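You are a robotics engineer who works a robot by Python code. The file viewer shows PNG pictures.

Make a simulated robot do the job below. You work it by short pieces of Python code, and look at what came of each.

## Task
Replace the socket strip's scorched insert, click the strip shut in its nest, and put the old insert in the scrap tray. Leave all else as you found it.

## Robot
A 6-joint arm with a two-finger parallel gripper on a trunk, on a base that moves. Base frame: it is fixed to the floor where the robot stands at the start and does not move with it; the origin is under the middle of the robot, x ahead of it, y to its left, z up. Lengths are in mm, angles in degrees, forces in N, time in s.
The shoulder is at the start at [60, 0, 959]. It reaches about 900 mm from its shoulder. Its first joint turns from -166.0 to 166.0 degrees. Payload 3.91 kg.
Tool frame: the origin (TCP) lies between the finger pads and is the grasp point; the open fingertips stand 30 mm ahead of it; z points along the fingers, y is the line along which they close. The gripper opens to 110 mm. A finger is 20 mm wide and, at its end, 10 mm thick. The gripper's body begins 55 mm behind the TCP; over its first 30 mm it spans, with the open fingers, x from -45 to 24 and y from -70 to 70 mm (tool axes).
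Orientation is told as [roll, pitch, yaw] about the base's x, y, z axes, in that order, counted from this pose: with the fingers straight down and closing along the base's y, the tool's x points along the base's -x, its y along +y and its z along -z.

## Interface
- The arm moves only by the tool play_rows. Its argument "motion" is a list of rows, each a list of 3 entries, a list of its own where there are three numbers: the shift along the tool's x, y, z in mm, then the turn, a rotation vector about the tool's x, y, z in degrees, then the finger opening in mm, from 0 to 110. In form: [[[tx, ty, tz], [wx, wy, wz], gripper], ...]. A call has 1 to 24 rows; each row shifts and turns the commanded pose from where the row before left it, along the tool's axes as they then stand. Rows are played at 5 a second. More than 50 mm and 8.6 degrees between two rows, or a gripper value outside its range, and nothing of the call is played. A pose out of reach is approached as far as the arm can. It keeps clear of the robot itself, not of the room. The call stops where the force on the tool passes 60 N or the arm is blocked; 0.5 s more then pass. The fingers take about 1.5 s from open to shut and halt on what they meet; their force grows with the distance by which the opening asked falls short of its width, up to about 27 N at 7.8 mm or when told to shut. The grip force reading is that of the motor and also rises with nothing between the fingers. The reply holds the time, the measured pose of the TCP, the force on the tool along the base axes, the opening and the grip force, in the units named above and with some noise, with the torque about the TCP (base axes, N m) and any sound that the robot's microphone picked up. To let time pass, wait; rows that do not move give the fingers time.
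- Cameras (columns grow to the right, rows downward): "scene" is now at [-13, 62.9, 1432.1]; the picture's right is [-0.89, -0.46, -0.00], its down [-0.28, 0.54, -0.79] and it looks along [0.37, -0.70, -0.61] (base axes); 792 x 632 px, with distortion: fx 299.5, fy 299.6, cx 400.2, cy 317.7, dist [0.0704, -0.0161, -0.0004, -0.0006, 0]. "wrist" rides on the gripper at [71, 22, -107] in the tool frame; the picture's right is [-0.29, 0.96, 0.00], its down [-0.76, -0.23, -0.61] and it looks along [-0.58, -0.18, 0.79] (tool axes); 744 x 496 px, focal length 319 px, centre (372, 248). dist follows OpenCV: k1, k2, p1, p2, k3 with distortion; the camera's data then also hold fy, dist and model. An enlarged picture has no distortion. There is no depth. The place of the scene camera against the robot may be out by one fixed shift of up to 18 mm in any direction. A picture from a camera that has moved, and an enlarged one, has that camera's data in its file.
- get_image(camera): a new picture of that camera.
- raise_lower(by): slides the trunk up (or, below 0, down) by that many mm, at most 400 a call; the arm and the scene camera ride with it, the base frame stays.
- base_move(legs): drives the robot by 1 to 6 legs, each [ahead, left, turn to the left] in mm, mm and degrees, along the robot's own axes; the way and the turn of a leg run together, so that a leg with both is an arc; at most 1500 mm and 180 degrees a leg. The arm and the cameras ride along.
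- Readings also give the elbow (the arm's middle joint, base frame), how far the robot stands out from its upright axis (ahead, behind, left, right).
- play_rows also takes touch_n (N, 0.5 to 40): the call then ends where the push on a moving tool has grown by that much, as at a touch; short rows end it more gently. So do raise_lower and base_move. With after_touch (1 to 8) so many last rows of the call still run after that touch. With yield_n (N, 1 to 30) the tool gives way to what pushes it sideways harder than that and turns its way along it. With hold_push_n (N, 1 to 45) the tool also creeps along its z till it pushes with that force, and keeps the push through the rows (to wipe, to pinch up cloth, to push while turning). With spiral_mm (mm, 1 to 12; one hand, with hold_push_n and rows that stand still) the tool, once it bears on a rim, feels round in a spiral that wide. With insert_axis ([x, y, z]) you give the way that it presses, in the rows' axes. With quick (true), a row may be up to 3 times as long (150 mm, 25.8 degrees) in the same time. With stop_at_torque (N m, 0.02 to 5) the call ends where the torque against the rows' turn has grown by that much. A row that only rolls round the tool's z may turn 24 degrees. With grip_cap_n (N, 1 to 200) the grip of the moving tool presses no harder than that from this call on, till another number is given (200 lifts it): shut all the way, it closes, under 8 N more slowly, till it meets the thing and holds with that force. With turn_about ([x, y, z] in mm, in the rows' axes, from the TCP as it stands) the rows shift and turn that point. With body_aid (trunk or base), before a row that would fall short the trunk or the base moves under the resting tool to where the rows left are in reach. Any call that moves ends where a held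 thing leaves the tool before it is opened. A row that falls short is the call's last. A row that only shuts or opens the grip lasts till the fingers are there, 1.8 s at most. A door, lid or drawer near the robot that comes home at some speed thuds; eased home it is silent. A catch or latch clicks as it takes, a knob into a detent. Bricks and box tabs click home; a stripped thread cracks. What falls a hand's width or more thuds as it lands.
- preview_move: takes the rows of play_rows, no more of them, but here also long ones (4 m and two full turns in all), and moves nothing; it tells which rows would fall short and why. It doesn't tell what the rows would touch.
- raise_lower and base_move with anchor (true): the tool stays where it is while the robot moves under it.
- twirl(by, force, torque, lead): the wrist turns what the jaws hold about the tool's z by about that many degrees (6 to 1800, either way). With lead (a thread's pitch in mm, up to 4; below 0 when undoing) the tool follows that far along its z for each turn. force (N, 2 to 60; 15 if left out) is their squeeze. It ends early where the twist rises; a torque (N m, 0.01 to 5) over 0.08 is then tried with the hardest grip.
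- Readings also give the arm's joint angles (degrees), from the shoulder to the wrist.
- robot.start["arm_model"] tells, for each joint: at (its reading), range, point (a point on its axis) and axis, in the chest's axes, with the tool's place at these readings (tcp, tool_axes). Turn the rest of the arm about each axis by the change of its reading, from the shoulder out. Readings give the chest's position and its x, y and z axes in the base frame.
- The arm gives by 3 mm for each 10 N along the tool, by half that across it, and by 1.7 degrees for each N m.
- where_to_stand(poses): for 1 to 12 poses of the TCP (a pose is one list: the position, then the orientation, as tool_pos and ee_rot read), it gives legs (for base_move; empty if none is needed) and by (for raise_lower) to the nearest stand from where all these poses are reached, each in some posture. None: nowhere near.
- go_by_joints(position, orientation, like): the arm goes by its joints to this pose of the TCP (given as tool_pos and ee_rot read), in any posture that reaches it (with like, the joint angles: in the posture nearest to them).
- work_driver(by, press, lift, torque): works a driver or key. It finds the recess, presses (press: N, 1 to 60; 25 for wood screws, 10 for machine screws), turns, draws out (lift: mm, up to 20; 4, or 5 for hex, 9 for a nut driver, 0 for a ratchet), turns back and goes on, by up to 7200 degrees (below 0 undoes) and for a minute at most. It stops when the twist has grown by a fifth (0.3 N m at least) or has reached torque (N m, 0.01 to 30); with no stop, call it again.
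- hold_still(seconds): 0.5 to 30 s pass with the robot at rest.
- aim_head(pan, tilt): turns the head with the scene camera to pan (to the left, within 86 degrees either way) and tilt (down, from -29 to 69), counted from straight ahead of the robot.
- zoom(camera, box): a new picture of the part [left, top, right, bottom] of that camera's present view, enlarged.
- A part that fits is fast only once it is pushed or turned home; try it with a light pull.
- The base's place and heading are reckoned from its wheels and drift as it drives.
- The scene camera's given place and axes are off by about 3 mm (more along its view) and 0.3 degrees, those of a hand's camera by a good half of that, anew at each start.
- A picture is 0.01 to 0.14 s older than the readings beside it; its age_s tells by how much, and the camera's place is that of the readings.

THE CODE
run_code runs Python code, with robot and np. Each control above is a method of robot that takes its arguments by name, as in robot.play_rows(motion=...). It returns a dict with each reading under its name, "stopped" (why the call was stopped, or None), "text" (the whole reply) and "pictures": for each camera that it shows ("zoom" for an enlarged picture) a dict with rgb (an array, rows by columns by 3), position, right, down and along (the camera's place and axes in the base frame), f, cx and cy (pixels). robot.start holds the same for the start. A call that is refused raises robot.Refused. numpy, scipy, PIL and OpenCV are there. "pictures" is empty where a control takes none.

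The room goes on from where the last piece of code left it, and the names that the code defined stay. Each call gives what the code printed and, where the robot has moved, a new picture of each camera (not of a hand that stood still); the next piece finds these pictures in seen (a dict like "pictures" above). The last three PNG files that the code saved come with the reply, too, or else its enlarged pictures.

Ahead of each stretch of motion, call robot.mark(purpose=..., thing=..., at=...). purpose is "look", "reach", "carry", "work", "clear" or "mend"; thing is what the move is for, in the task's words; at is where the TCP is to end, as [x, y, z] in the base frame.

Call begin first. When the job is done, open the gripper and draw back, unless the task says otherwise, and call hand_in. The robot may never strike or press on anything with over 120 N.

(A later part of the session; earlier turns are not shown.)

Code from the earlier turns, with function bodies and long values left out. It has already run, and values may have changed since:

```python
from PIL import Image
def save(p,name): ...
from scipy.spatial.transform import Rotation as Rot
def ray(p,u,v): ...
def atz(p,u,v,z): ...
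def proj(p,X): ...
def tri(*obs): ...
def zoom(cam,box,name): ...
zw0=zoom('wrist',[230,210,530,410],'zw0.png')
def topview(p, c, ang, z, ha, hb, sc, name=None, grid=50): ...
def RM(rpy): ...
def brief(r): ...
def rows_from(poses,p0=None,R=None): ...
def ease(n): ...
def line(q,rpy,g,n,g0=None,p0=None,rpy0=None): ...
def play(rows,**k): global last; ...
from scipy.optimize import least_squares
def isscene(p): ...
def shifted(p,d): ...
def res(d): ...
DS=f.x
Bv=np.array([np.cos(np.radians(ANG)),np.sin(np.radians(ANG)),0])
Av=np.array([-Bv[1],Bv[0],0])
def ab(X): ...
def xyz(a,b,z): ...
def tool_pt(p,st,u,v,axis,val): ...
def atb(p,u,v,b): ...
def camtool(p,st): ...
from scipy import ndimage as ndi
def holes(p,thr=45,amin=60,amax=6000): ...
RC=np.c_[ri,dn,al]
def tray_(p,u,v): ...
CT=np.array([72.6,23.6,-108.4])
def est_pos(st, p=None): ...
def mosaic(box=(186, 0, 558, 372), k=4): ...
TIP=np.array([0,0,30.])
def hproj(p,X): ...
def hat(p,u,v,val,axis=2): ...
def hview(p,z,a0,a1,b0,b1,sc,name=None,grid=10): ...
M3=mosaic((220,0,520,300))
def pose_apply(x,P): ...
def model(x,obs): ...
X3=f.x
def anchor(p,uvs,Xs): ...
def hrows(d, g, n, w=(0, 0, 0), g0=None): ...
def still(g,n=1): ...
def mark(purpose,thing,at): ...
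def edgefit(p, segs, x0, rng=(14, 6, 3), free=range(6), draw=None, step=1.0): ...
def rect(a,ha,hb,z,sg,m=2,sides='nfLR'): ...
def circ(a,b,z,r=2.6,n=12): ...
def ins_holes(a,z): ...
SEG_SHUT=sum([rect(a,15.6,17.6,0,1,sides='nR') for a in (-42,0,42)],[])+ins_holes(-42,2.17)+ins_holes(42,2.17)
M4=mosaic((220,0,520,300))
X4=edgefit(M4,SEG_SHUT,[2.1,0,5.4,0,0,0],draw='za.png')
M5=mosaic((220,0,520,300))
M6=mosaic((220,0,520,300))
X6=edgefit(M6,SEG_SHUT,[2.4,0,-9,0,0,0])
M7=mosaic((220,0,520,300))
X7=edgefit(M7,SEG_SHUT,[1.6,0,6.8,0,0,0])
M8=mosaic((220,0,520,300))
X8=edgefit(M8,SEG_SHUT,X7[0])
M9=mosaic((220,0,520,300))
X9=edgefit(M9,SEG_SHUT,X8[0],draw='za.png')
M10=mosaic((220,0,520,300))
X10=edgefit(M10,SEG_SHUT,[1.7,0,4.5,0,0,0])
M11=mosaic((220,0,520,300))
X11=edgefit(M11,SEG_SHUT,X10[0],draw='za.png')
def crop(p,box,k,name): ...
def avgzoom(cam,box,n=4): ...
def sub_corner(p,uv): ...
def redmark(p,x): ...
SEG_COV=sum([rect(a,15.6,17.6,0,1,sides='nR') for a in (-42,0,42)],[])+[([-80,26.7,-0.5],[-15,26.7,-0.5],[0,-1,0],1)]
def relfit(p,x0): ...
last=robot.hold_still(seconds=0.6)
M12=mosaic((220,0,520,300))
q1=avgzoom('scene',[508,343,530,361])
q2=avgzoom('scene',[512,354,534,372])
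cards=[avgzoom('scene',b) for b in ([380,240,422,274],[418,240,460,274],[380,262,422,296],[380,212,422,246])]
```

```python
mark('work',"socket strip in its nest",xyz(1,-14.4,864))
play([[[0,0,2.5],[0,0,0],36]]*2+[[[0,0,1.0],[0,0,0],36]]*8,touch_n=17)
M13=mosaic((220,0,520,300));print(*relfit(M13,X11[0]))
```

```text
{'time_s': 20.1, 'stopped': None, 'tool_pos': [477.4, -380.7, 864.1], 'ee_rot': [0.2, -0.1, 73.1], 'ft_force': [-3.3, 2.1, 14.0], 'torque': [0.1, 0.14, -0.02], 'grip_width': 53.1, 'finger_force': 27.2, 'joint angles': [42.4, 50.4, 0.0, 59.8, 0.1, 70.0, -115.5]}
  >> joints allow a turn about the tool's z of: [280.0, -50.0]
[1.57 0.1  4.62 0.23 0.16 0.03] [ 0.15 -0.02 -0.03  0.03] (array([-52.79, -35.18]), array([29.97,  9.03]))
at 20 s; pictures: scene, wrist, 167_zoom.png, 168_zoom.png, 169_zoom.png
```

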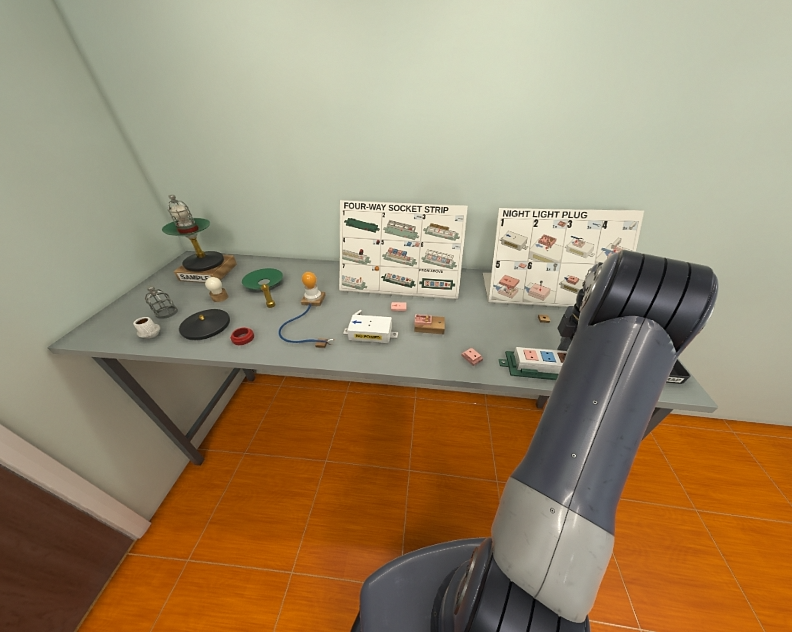

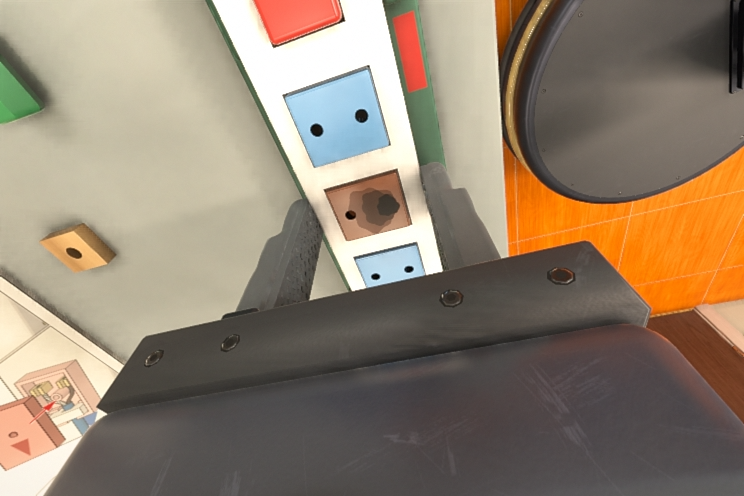

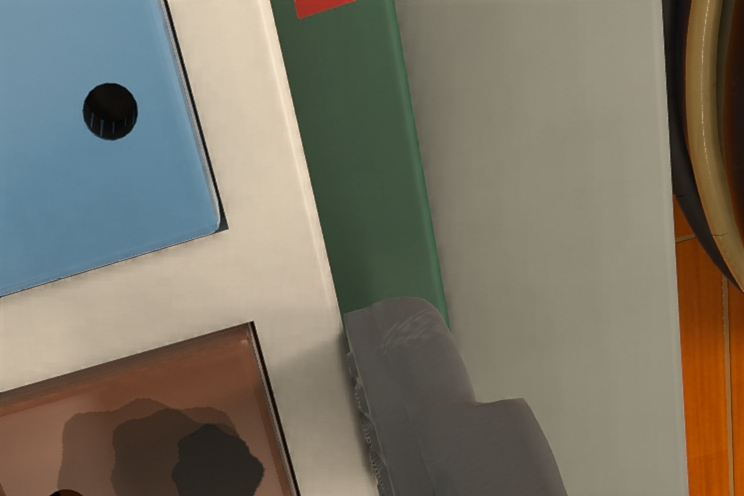

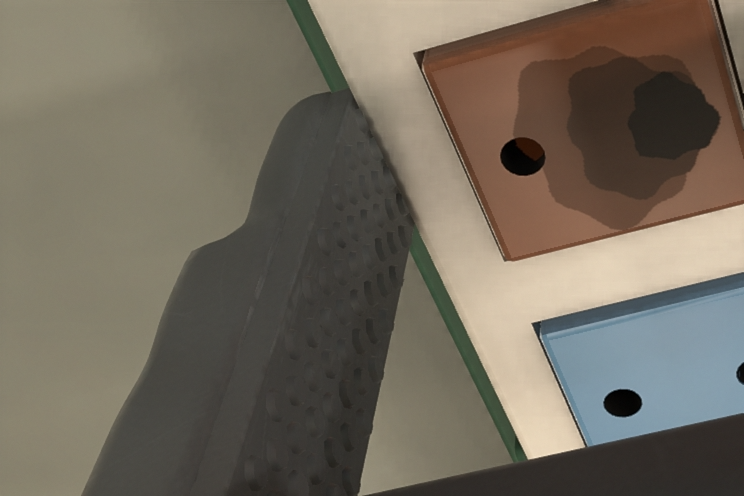

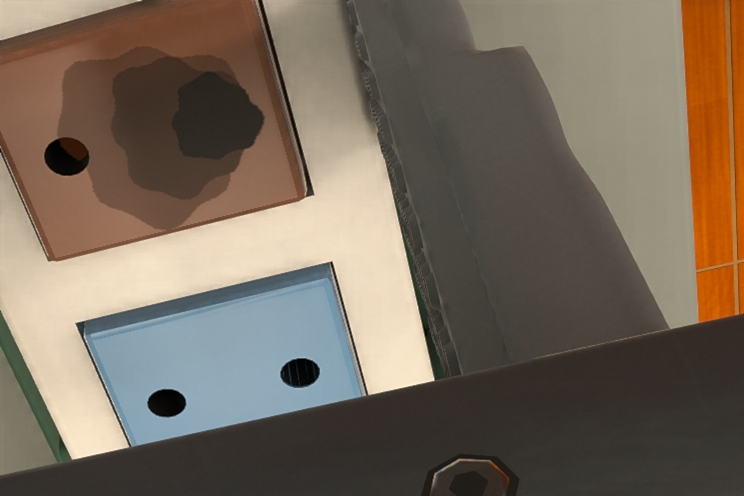

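```python
def lift_of(rm): return round((29.95/rm[1][0]-1)*166,2)
mark('work',"socket strip's cover",xyz(1,-14.4,867))
play(hrows([0,0,5],36,2))
if last['ft_force'][2]>0: play(hrows([0,0,5],36,2))
M14=mosaic((220,0,520,300));q=relfit(M14,X11[0]);print(*q,lift_of(q[2]))
zz=zoom('scene',[497,335,557,383],'zb.png')
```

```text
{'time_s': 20.7, 'stopped': None, 'tool_pos': [477.4, -380.7, 864.2], 'ee_rot': [0.1, -0.2, 73.0], 'ft_force': [0.2, 0.8, 3.2], 'torque': [0.05, 0.02, 0.01], 'grip_width': 53.1, 'finger_force': 27.1, 'joint angles': [42.4, 50.2, 0.0, 60.0, 0.1, 70.0, -115.5]}
  >> joints allow a turn about the tool's z of: [280.0, -50.0]
{'time_s': 21.4, 'stopped': None, 'tool_pos': [478.6, -382.3, 867.1], 'ee_rot': [0.2, -0.1, 73.0], 'ft_force': [-0.5, 0.5, -2.6], 'torque': [-0.01, 0.05, -0.01], 'grip_width': 53.1, 'finger_force': 27.2, 'joint angles': [42.4, 50.1, 0.0, 59.6, 0.0, 70.5, -115.5]}
  >> joints allow a turn about the tool's z of: [280.0, -50.0]
[1.57 0.11 4.62 0.24 0.15 0.03] [ 0.15 -0.03 -0.06  0.02] (array([-52.6, -35.3]), array([29.48,  8.89])) 2.63
at 21 s; pictures: scene, wrist, zb.png
```

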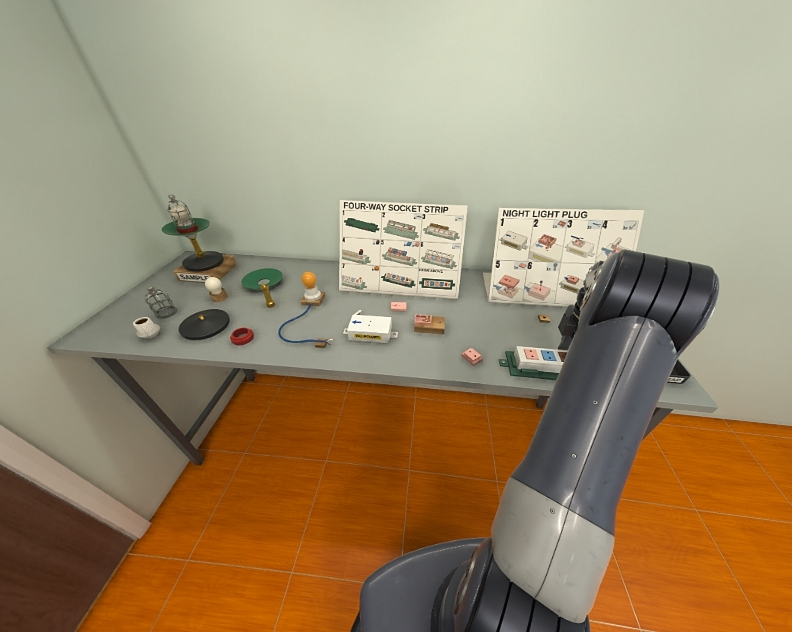

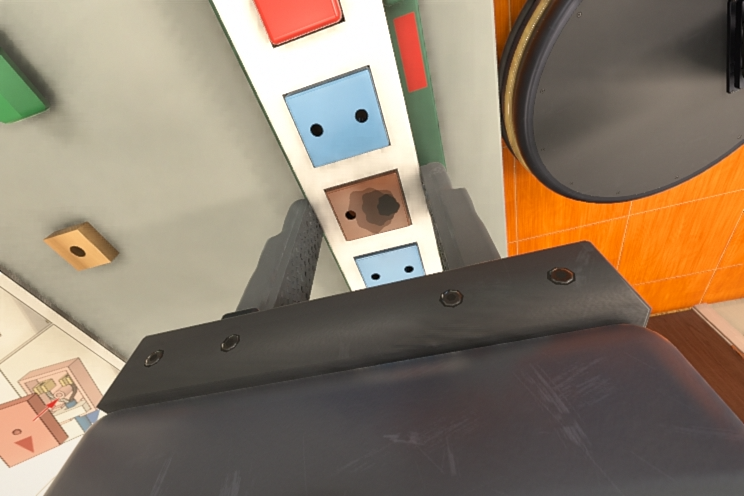

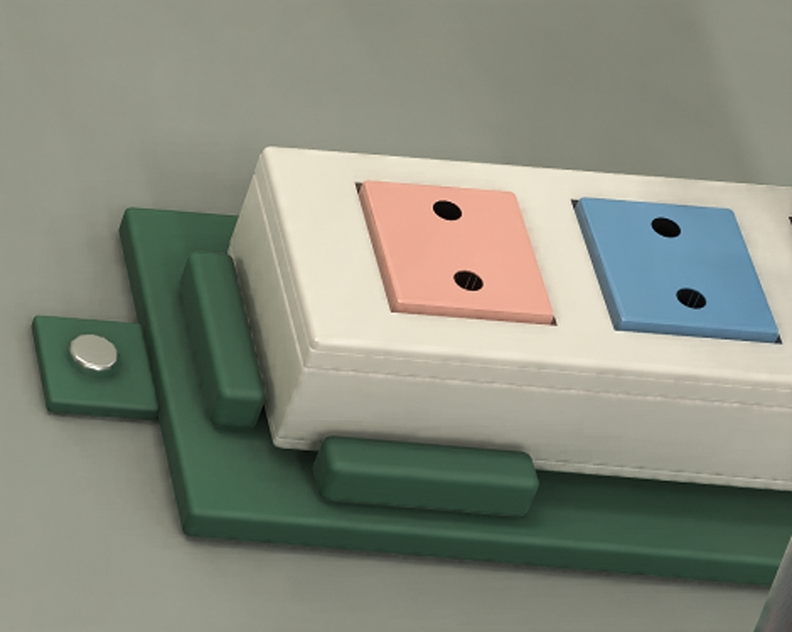

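```python
def fab(r):
    f=np.array(r.get('mean force') or r['ft_force']);t=np.array(r['torque']);return 'F(a,b,z)',np.array([f@Av,f@Bv,f[2]]),'T',np.array([t@Av,t@Bv,t[2]])
mark('work',"socket strip's cover",xyz(1,-14,865))
play(hrows([0,0,-2.3],36,1)+hrows([0,4,0],36,2));print(*fab(last))
M15=mosaic((220,0,520,300));q=relfit(M15,X11[0]);print(*q,lift_of(q[2]))
zz=zoom('scene',[497,335,557,383],'zb.png')
```

```text
{'time_s': 22.2, 'stopped': None, 'tool_pos': [478.6, -381.3, 865.4], 'ee_rot': [0.9, -0.2, 73.1], 'ft_force': [-8.1, 2.6, -0.9], 'torque': [0.11, 0.36, 0.03], 'grip_width': 53.1, 'finger_force': 27.2, 'joint angles': [42.3, 50.8, 0.0, 58.8, -0.2, 71.3, -115.3]}
  >> joints allow a turn about the tool's z of: [280.0, -50.0]
F(a,b,z) [ 0.12 -8.51 -0.9 ] T [ 0.38 -0.    0.03]
[1.57 0.08 4.62 0.23 0.15 0.02] [ 0.15 -0.01 -0.05 -0.  ] (array([-52.41, -35.48]), array([29.71,  8.94])) 1.33
at 22 s; pictures: scene, wrist, zb.png
```

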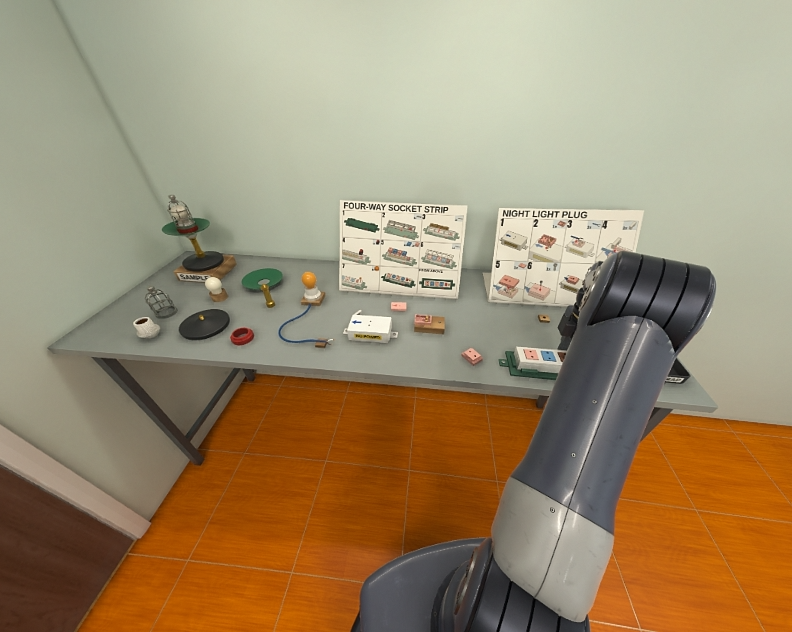

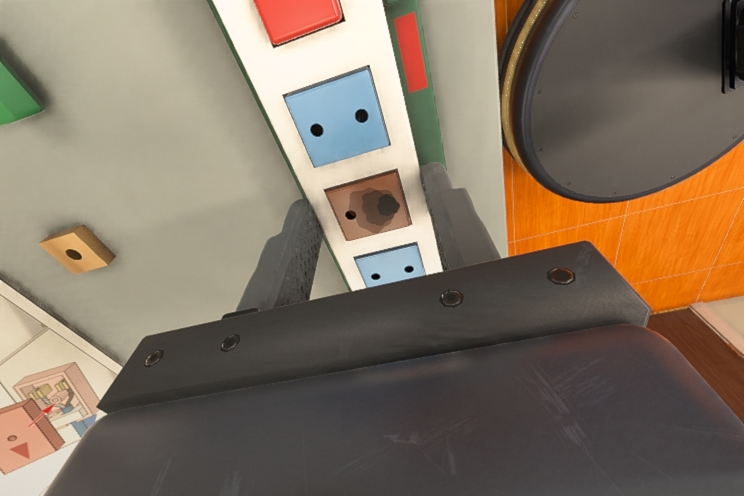

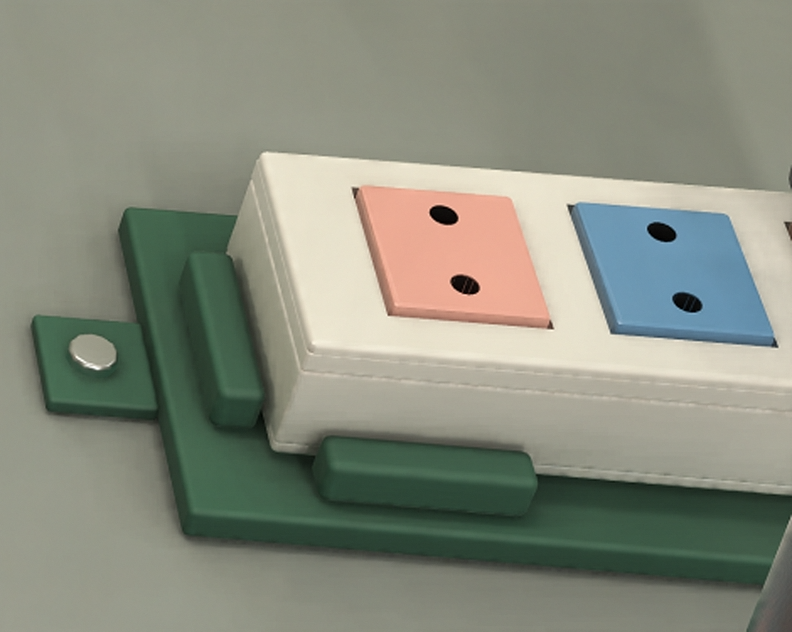

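```python
mark('work',"socket strip's cover",xyz(1,-13,868))
play(hrows([0,4.5,-1],36,2)+hrows([0,0,6],36,3));print(*fab(last))
M16=mosaic((220,0,520,300));q=relfit(M16,X11[0]);print(*q,lift_of(q[2]))
zz=zoom('scene',[497,335,557,383],'zb.png')
```

```text
{'time_s': 23.6, 'stopped': None, 'tool_pos': [481.2, -383.0, 871.4], 'ee_rot': [1.5, -0.3, 73.0], 'ft_force': [-11.6, 2.7, 1.6], 'torque': [0.24, 0.48, 0.03], 'grip_width': 53.1, 'finger_force': 26.9, 'joint angles': [42.1, 51.2, 0.0, 57.1, -0.3, 73.1, -115.0]}
  >> joints allow a turn about the tool's z of: [280.0, -50.0]
  >> heard: pop
F(a,b,z) [ -0.81 -11.88   1.6 ] T [0.53 0.09 0.03]
[1.57 0.02 4.68 0.43 0.19 0.04] [-0.16 -0.23 -3.29  0.31] (array([-53.31, -37.17]), array([28.75,  8.65])) 6.91
at 24 s; pictures: scene, wrist, zb.png
```

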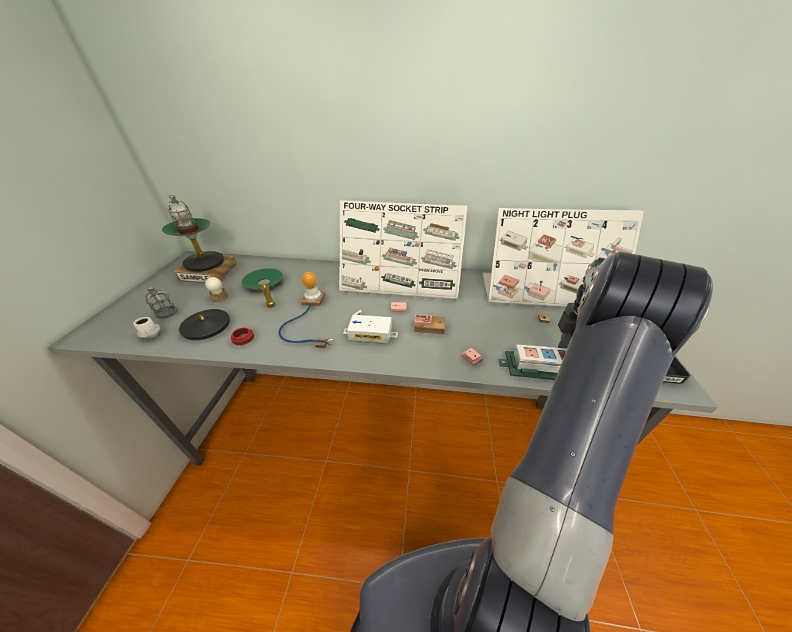

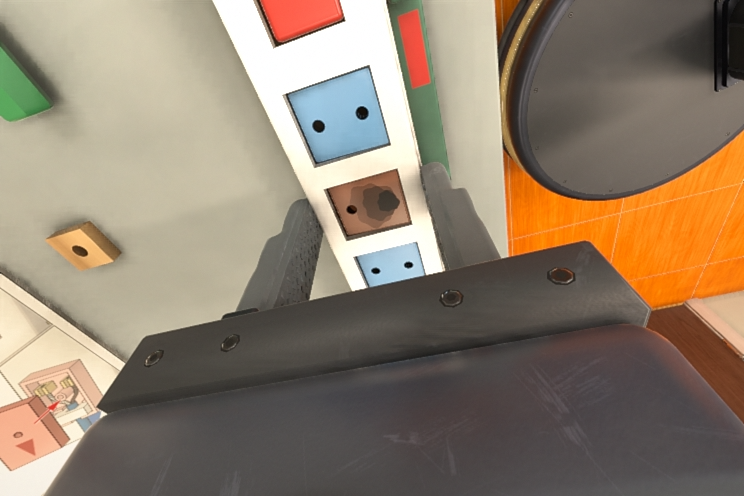

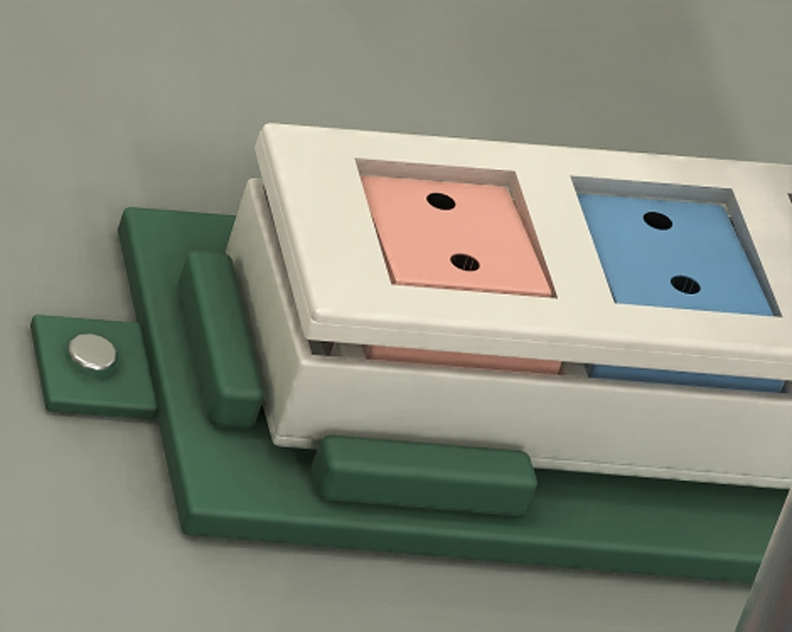

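```python
mark('work',"socket strip's cover",xyz(1,-14.5,870))
play(hrows([0,-8.7,0],36,3));print(*fab(last))
M17=mosaic((220,0,520,300));q=relfit(M17,X11[0]);print(*q,lift_of(q[2]));save(M17,'za.png')
zz=zoom('scene',[497,335,557,383],'zb.png')
```

```text
{'time_s': 24.7, 'stopped': None, 'tool_pos': [478.1, -380.7, 870.5], 'ee_rot': [0.1, -0.1, 73.0], 'ft_force': [0.2, -0.2, -0.3], 'torque': [0.01, -0.04, -0.01], 'grip_width': 53.1, 'finger_force': 27.2, 'joint angles': [42.4, 49.7, 0.0, 59.8, 0.1, 70.6, -115.5]}
  >> joints allow a turn about the tool's z of: [280.0, -50.0]
F(a,b,z) [-0.13  0.25 -0.3 ] T [-0.04  0.02 -0.01]
[1.57 0.11 4.66 0.25 0.16 0.04] [-0.95  2.23 -5.66  2.13] (array([-54.05, -35.06]), array([28.89,  8.71])) 6.07
at 25 s; pictures: scene, wrist, za.png, zb.png
```

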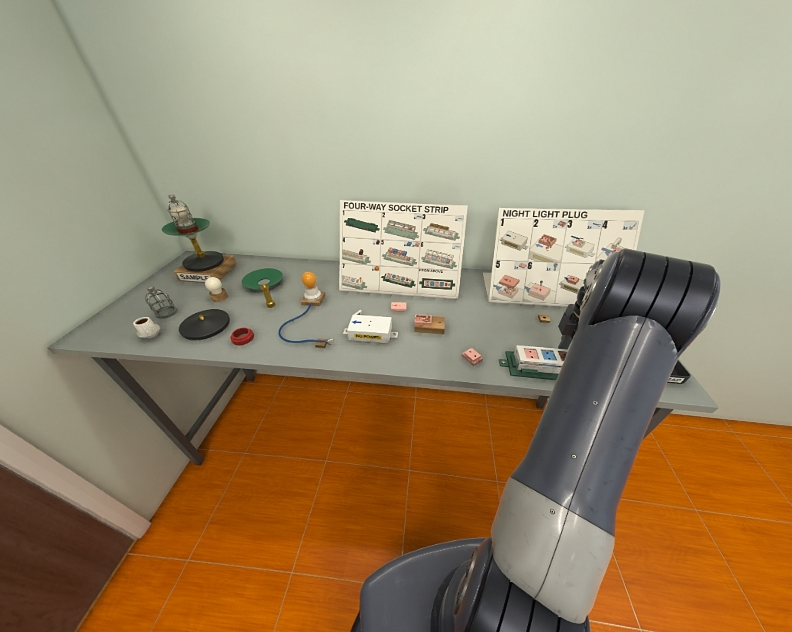

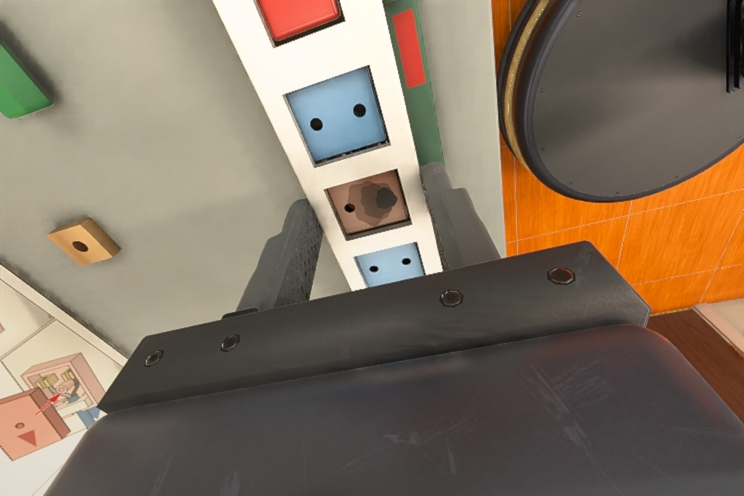

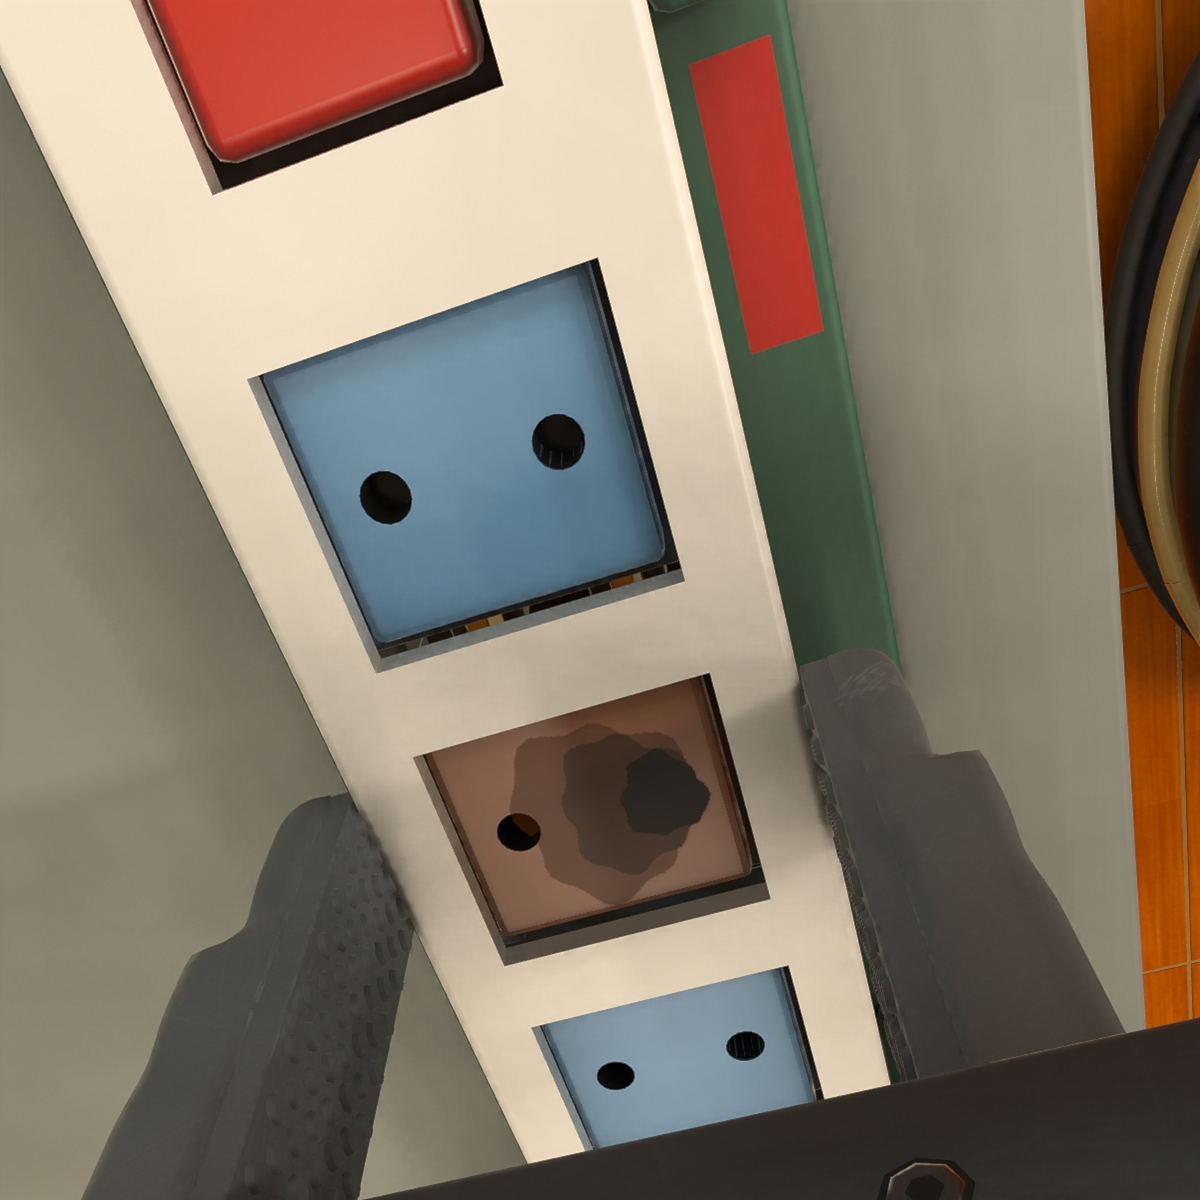

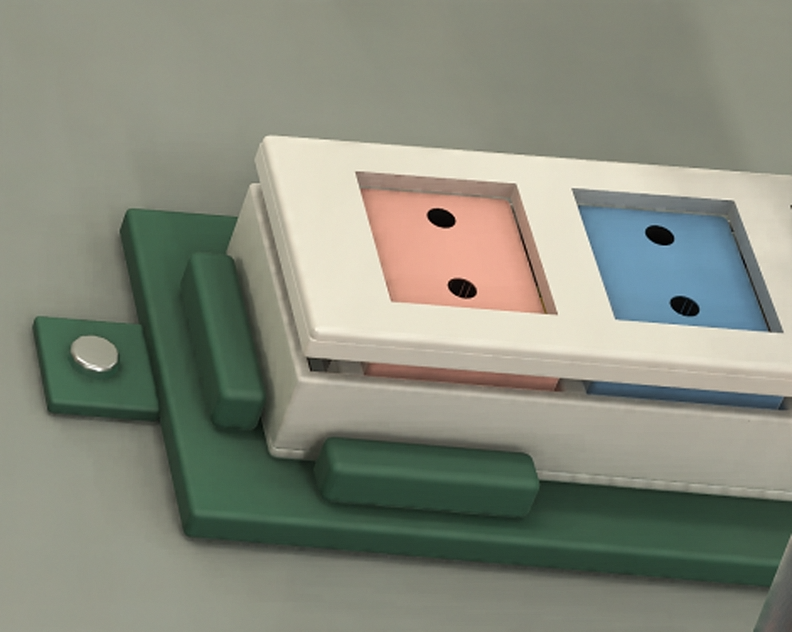

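```python
from scipy.interpolate import PchipInterpolator
def hpath(way,g,w=None):
    # way: cumulative hand-axis points, one per row
    P=np.vstack([[0,0,0],way]).astype(float);G=np.broadcast_to(g,len(way))
    return [[[float(-x) for x in P[i+1]-P[i]],[0,0,0],float(G[i])] for i in range(len(way))]
mark('carry',"socket strip's cover",xyz(1,78,832.5))
way=[[0,0,6],[0,0,16],[0,8,25],[0,28,28],[0,55,26],[0,78,18],[0,90,2],[0,92,-15],[0,92,-27],[0,92,-32]]
play(hpath(way,36));print(*fab(last),ab(est_pos(last)))
M18=mosaic((220,0,520,300));print(edgefit(M18,SEG_COV,X11[0]))
zz=zoom('scene',[497,320,577,384],'zb.png')
```

```text
{'time_s': 27.1, 'stopped': None, 'tool_pos': [566.2, -407.2, 838.1], 'ee_rot': [0.2, -0.1, 73.0], 'ft_force': [-0.6, 0.7, -0.5], 'torque': [0.0, -0.01, -0.02], 'grip_width': 53.1, 'finger_force': 27.5, 'joint angles': [38.9, 67.1, 0.0, 32.3, 0.1, 80.8, -112.0]}
  >> joints allow a turn about the tool's z of: [280.0, -60.0]
F(a,b,z) [ 0.49 -0.78 -0.5 ] T [-0.01  0.   -0.02] [  1.33  77.97 838.37]
(array([1.57, 0.09, 4.68, 0.4 , 0.16, 0.04]), 234, 239, 0.01)
at 27 s; pictures: scene, wrist, zb.png
```

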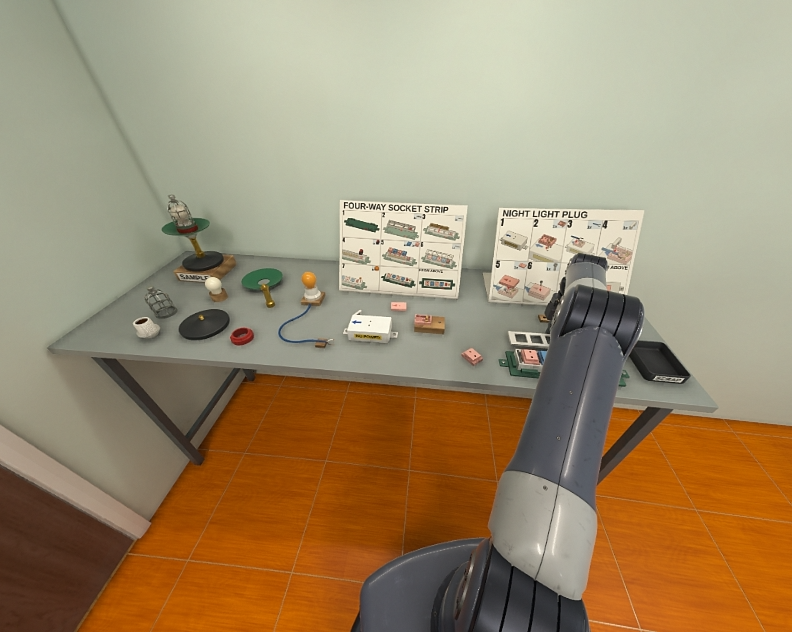

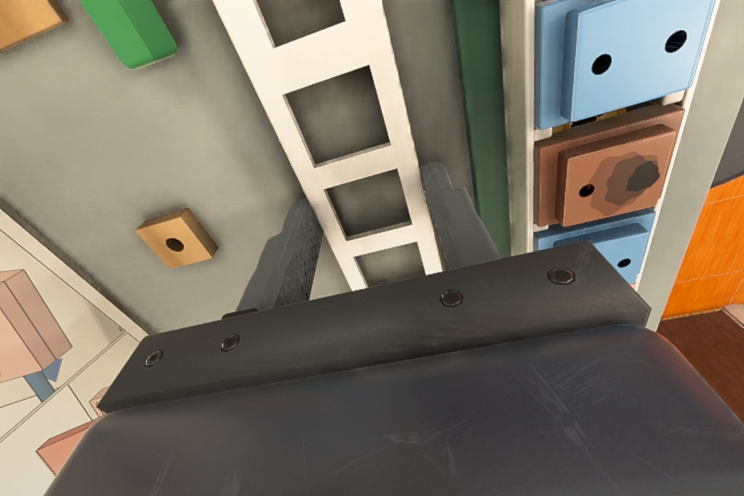

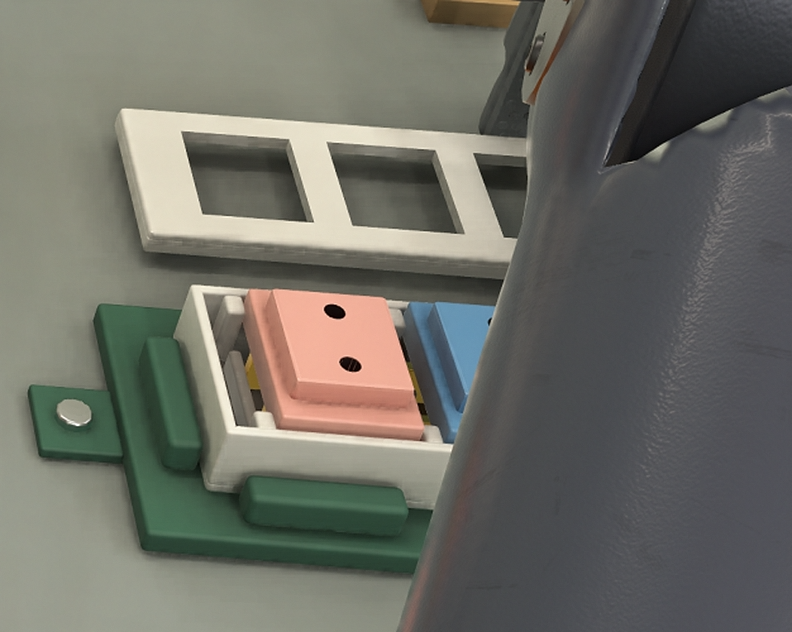

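```python
play([[[0,0,1.5],[0,0,0],36]]*7,touch_n=2.5);print(ab(est_pos(last)))
M19=mosaic((220,0,520,300));print(edgefit(M19,SEG_COV,X11[0]))
M19s=mosaic((444,0,744,300));save(M19s,'za.png');P19=est_pos(last)
zt=zoom('scene',[610,325,700,397],'zb.png')
```

```text
{'time_s': 28.9, 'stopped': "stopped in row 7: the force on the tool changed by as much as was asked; the commanded pose now lies on the row's line, as far along as the tool got", 'tool_pos': [566.5, -408.1, 832.9], 'ee_rot': [0.2, -0.1, 73.0], 'ft_force': [0.5, 0.6, 0.2], 'torque': [-0.03, -0.03, -0.01], 'grip_width': 53.1, 'finger_force': 26.7, 'joint angles': [38.9, 67.3, 0.0, 32.8, 0.0, 80.1, -112.0]}
  >> joints allow a turn about the tool's z of: [280.0, -60.0]
  >> stopped in row 7: the force on the tool changed by as much as was asked; the commanded pose now lies on the row's line, as far along as the tool got
[  0.75  78.3  833.17]
(array([1.56, 0.09, 4.69, 0.38, 0.16, 0.04]), 234, 239, 0.01)
at 29 s; pictures: scene, wrist, za.png, zb.png
```

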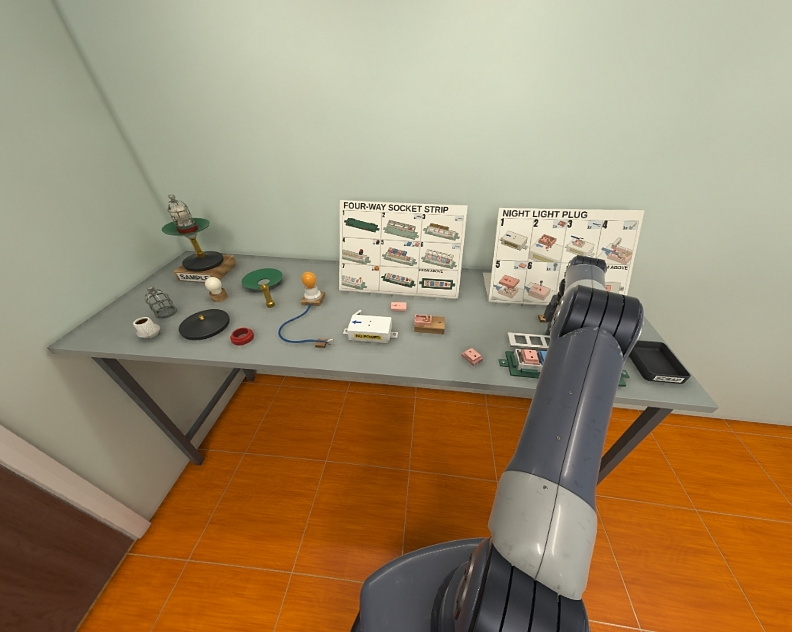

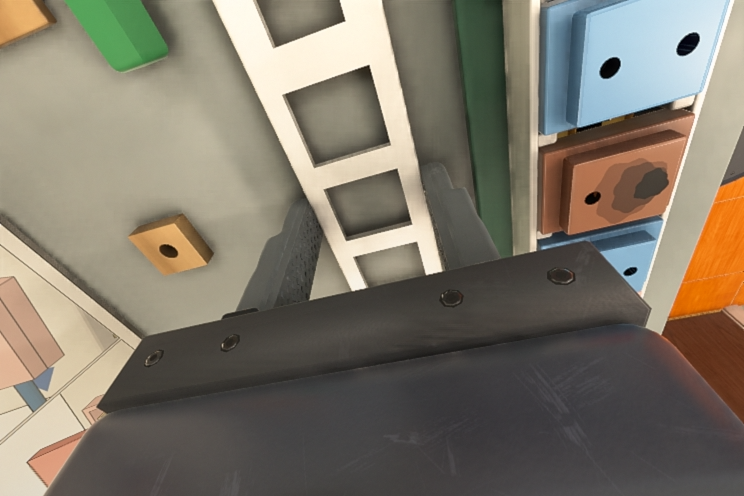

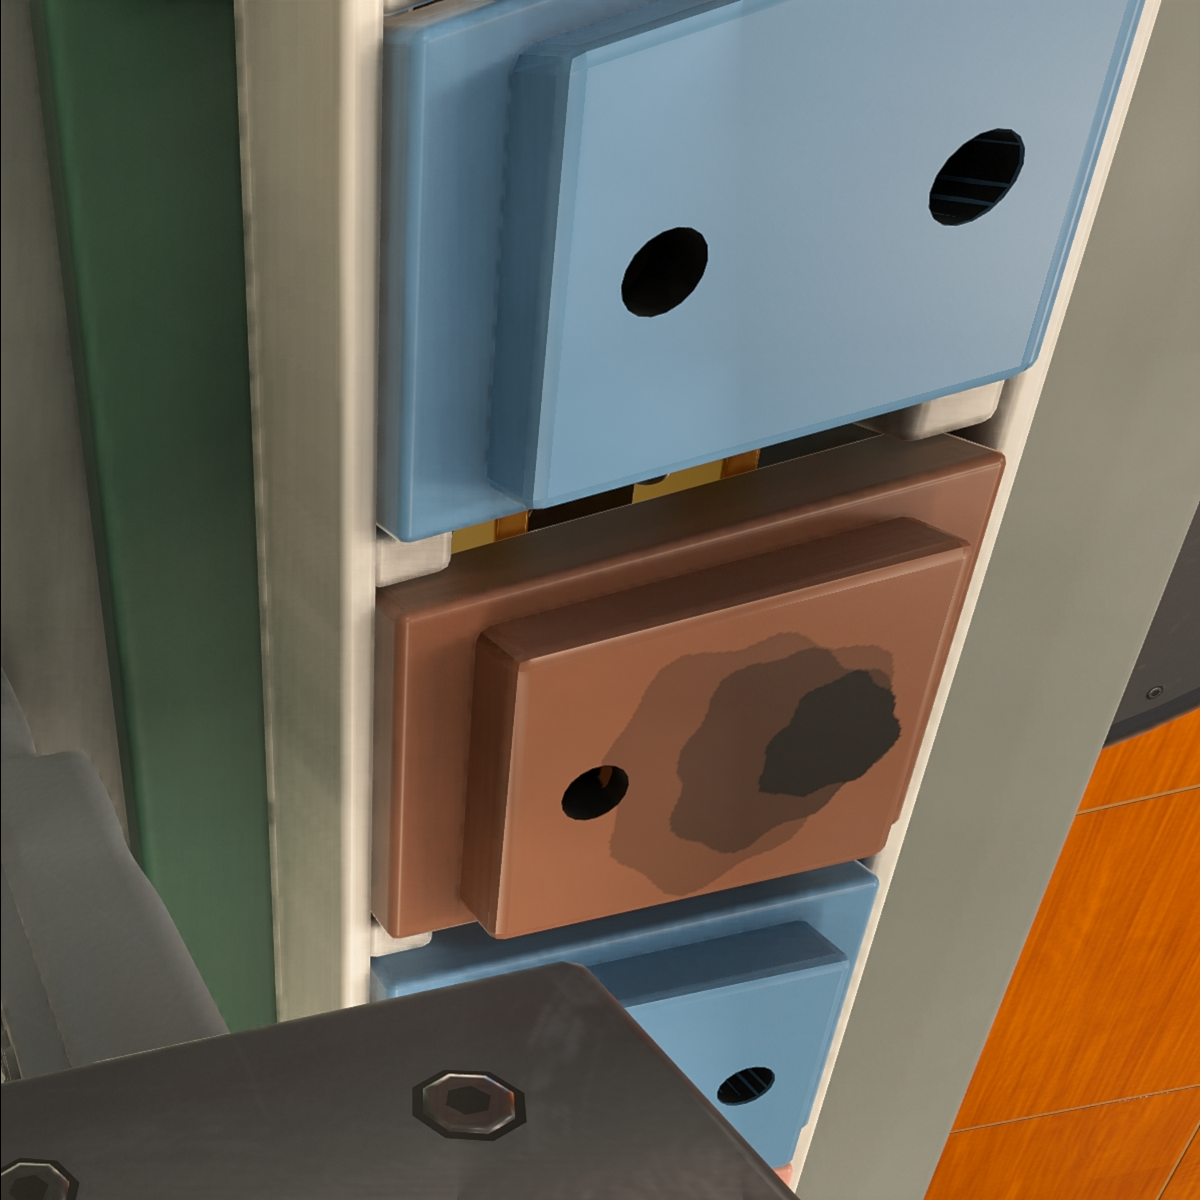

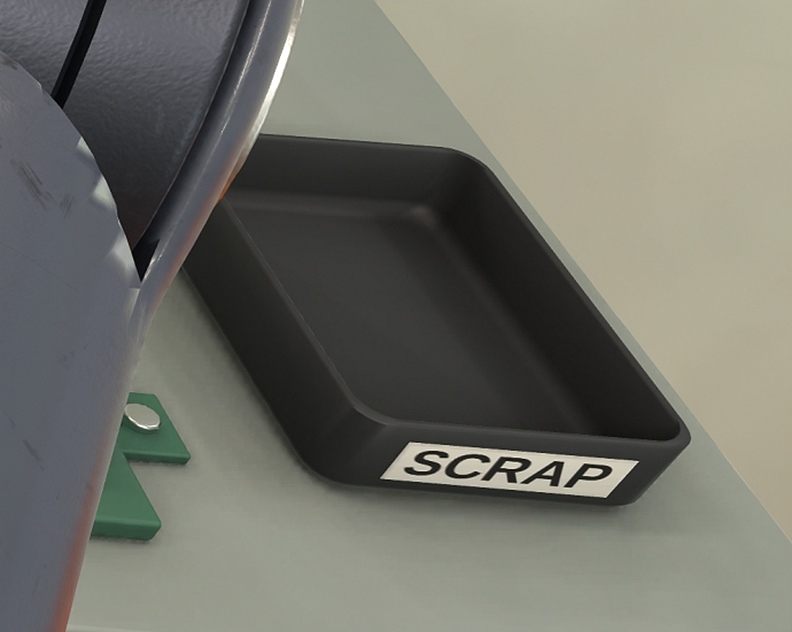

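```python
hs=[((-42,9.5),(665,272)),((-42,-9.5),(977,177)),((0,9.5),(595,792)),((42,-9.5),(746,1086))]
f=least_squares(lambda x:(hproj(M19s,pose_apply(np.r_[x[:3],0.2,0.15,x[3]],[[a,b,2.17] for (a,b),_ in hs]))-np.array([uv for _,uv in hs])).ravel(),[1.7,-92,36,0]);print(f.x,f.fun)
XB19=np.r_[f.x[:3],0.2,0.15,f.x[3]]
def inobj(p,x,u,v,val,axis=2):
    R=Rot.from_rotvec(x[3:6],degrees=True).as_matrix();d=R.T@(-tray_(p,u,v));o=R.T@(-(CT-TIP)-x[:3]);return o+d*(val-o[axis])/d[axis]
print('boss top',[inobj(M19s,XB19,*uv,2.17) for uv in [(521,660),(972,545),(497,940)]])
print('boss foot',[inobj(M19s,XB19,*uv,17,1) for uv in [(476,635),(461,900)]])
print('flange',[inobj(M19s,XB19,*uv,-4.5) for uv in [(404,619),(1005,457),(393,938),(405,542)]])
print('rim',[inobj(M19s,XB19,*uv,-7.5) for uv in [(341,600),(375,600)]])
zts=shifted(zt,DS)
print('tray rim',[ab(atz(zts,*uv,828)) for uv in [(368,418),(702,446),(468,149),(220,200)]],'foot',[ab(atz(zts,*uv,800)) for uv in [(315,483),(635,508),(185,265)]],'screw',ab(atz(zts,141,416,808)))
mark('clear',"socket strip's cover",xyz(1,78,860))
play(still(63,1))
mark('reach',"scorched insert",xyz(2.6,-14.3,879))
way=[[0,0,8],[0,-1,26],[0,-10,46],[0.5,-34,57],[1,-62,58],[1.5,-84,54],[1.7,-92,49],[1.7,-92.3,46]]
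play(hpath(way,[63,63,63,56,50,46,46,46]));print(ab(est_pos(last)))
M20=mosaic((220,0,520,300));save(M20,'za.png')
```

```text
[  1.85 -91.61  36.37   0.01] [-0.27  0.03  0.06  0.01  0.44 -0.21 -0.22  0.19]
boss top [array([-14.93,  16.74,   2.17]), array([-14.72, -16.1 ,   2.17]), array([14.44, 16.7 ,  2.17])]
boss foot [array([-14.27,  17.  ,  -4.89]), array([14.19, 17.  , -4.51])]
flange [array([-17.81,  23.19,  -4.5 ]), array([-17.81, -22.3 ,  -4.5 ]), array([17.05, 23.4 , -4.5 ]), array([-24.69,  23.28,  -4.5 ])]
rim [array([-19.61,  27.23,  -7.5 ]), array([-18.74,  24.38,  -7.5 ])]
tray rim [array([-190.48,  -26.13,  828.  ]), array([-277.9 ,  -25.58,  828.  ]), array([-274.19,   92.31,  828.  ]), array([-187.54,   59.5 ,  828.  ])] foot [array([-189.45,  -26.91,  800.  ]), array([-275.81,  -25.41,  800.  ]), array([-189.77,   58.91,  800.  ])] screw [-143.77  -14.27  808.  ]
{'time_s': 29.4, 'stopped': None, 'tool_pos': [565.1, -408.8, 832.7], 'ee_rot': [-0.2, -0.2, 73.0], 'ft_force': [0.9, -0.1, 0.5], 'torque': [-0.01, 0.01, 0.01], 'grip_width': 63.3, 'finger_force': 0.1, 'joint angles': [39.0, 67.0, 0.0, 33.5, 0.3, 79.4, -112.1]}
  >> mean force: [-0.14, -0.07, -0.19]
  >> joints allow a turn about the tool's z of: [280.0, -60.0]
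{'time_s': 31.3, 'stopped': None, 'tool_pos': [477.8, -379.6, 879.2], 'ee_rot': [-0.1, -0.1, 72.9], 'ft_force': [-0.7, 0.1, 0.0], 'torque': [-0.01, -0.03, 0.02], 'grip_width': 45.6, 'finger_force': 0.0, 'joint angles': [42.3, 49.0, 0.0, 59.7, 0.1, 71.2, -115.4]}
  >> joints allow a turn about the tool's z of: [280.0, -50.0]
[  2.03 -14.77 879.43]
at 31 s; pictures: scene, wrist, za.png
```

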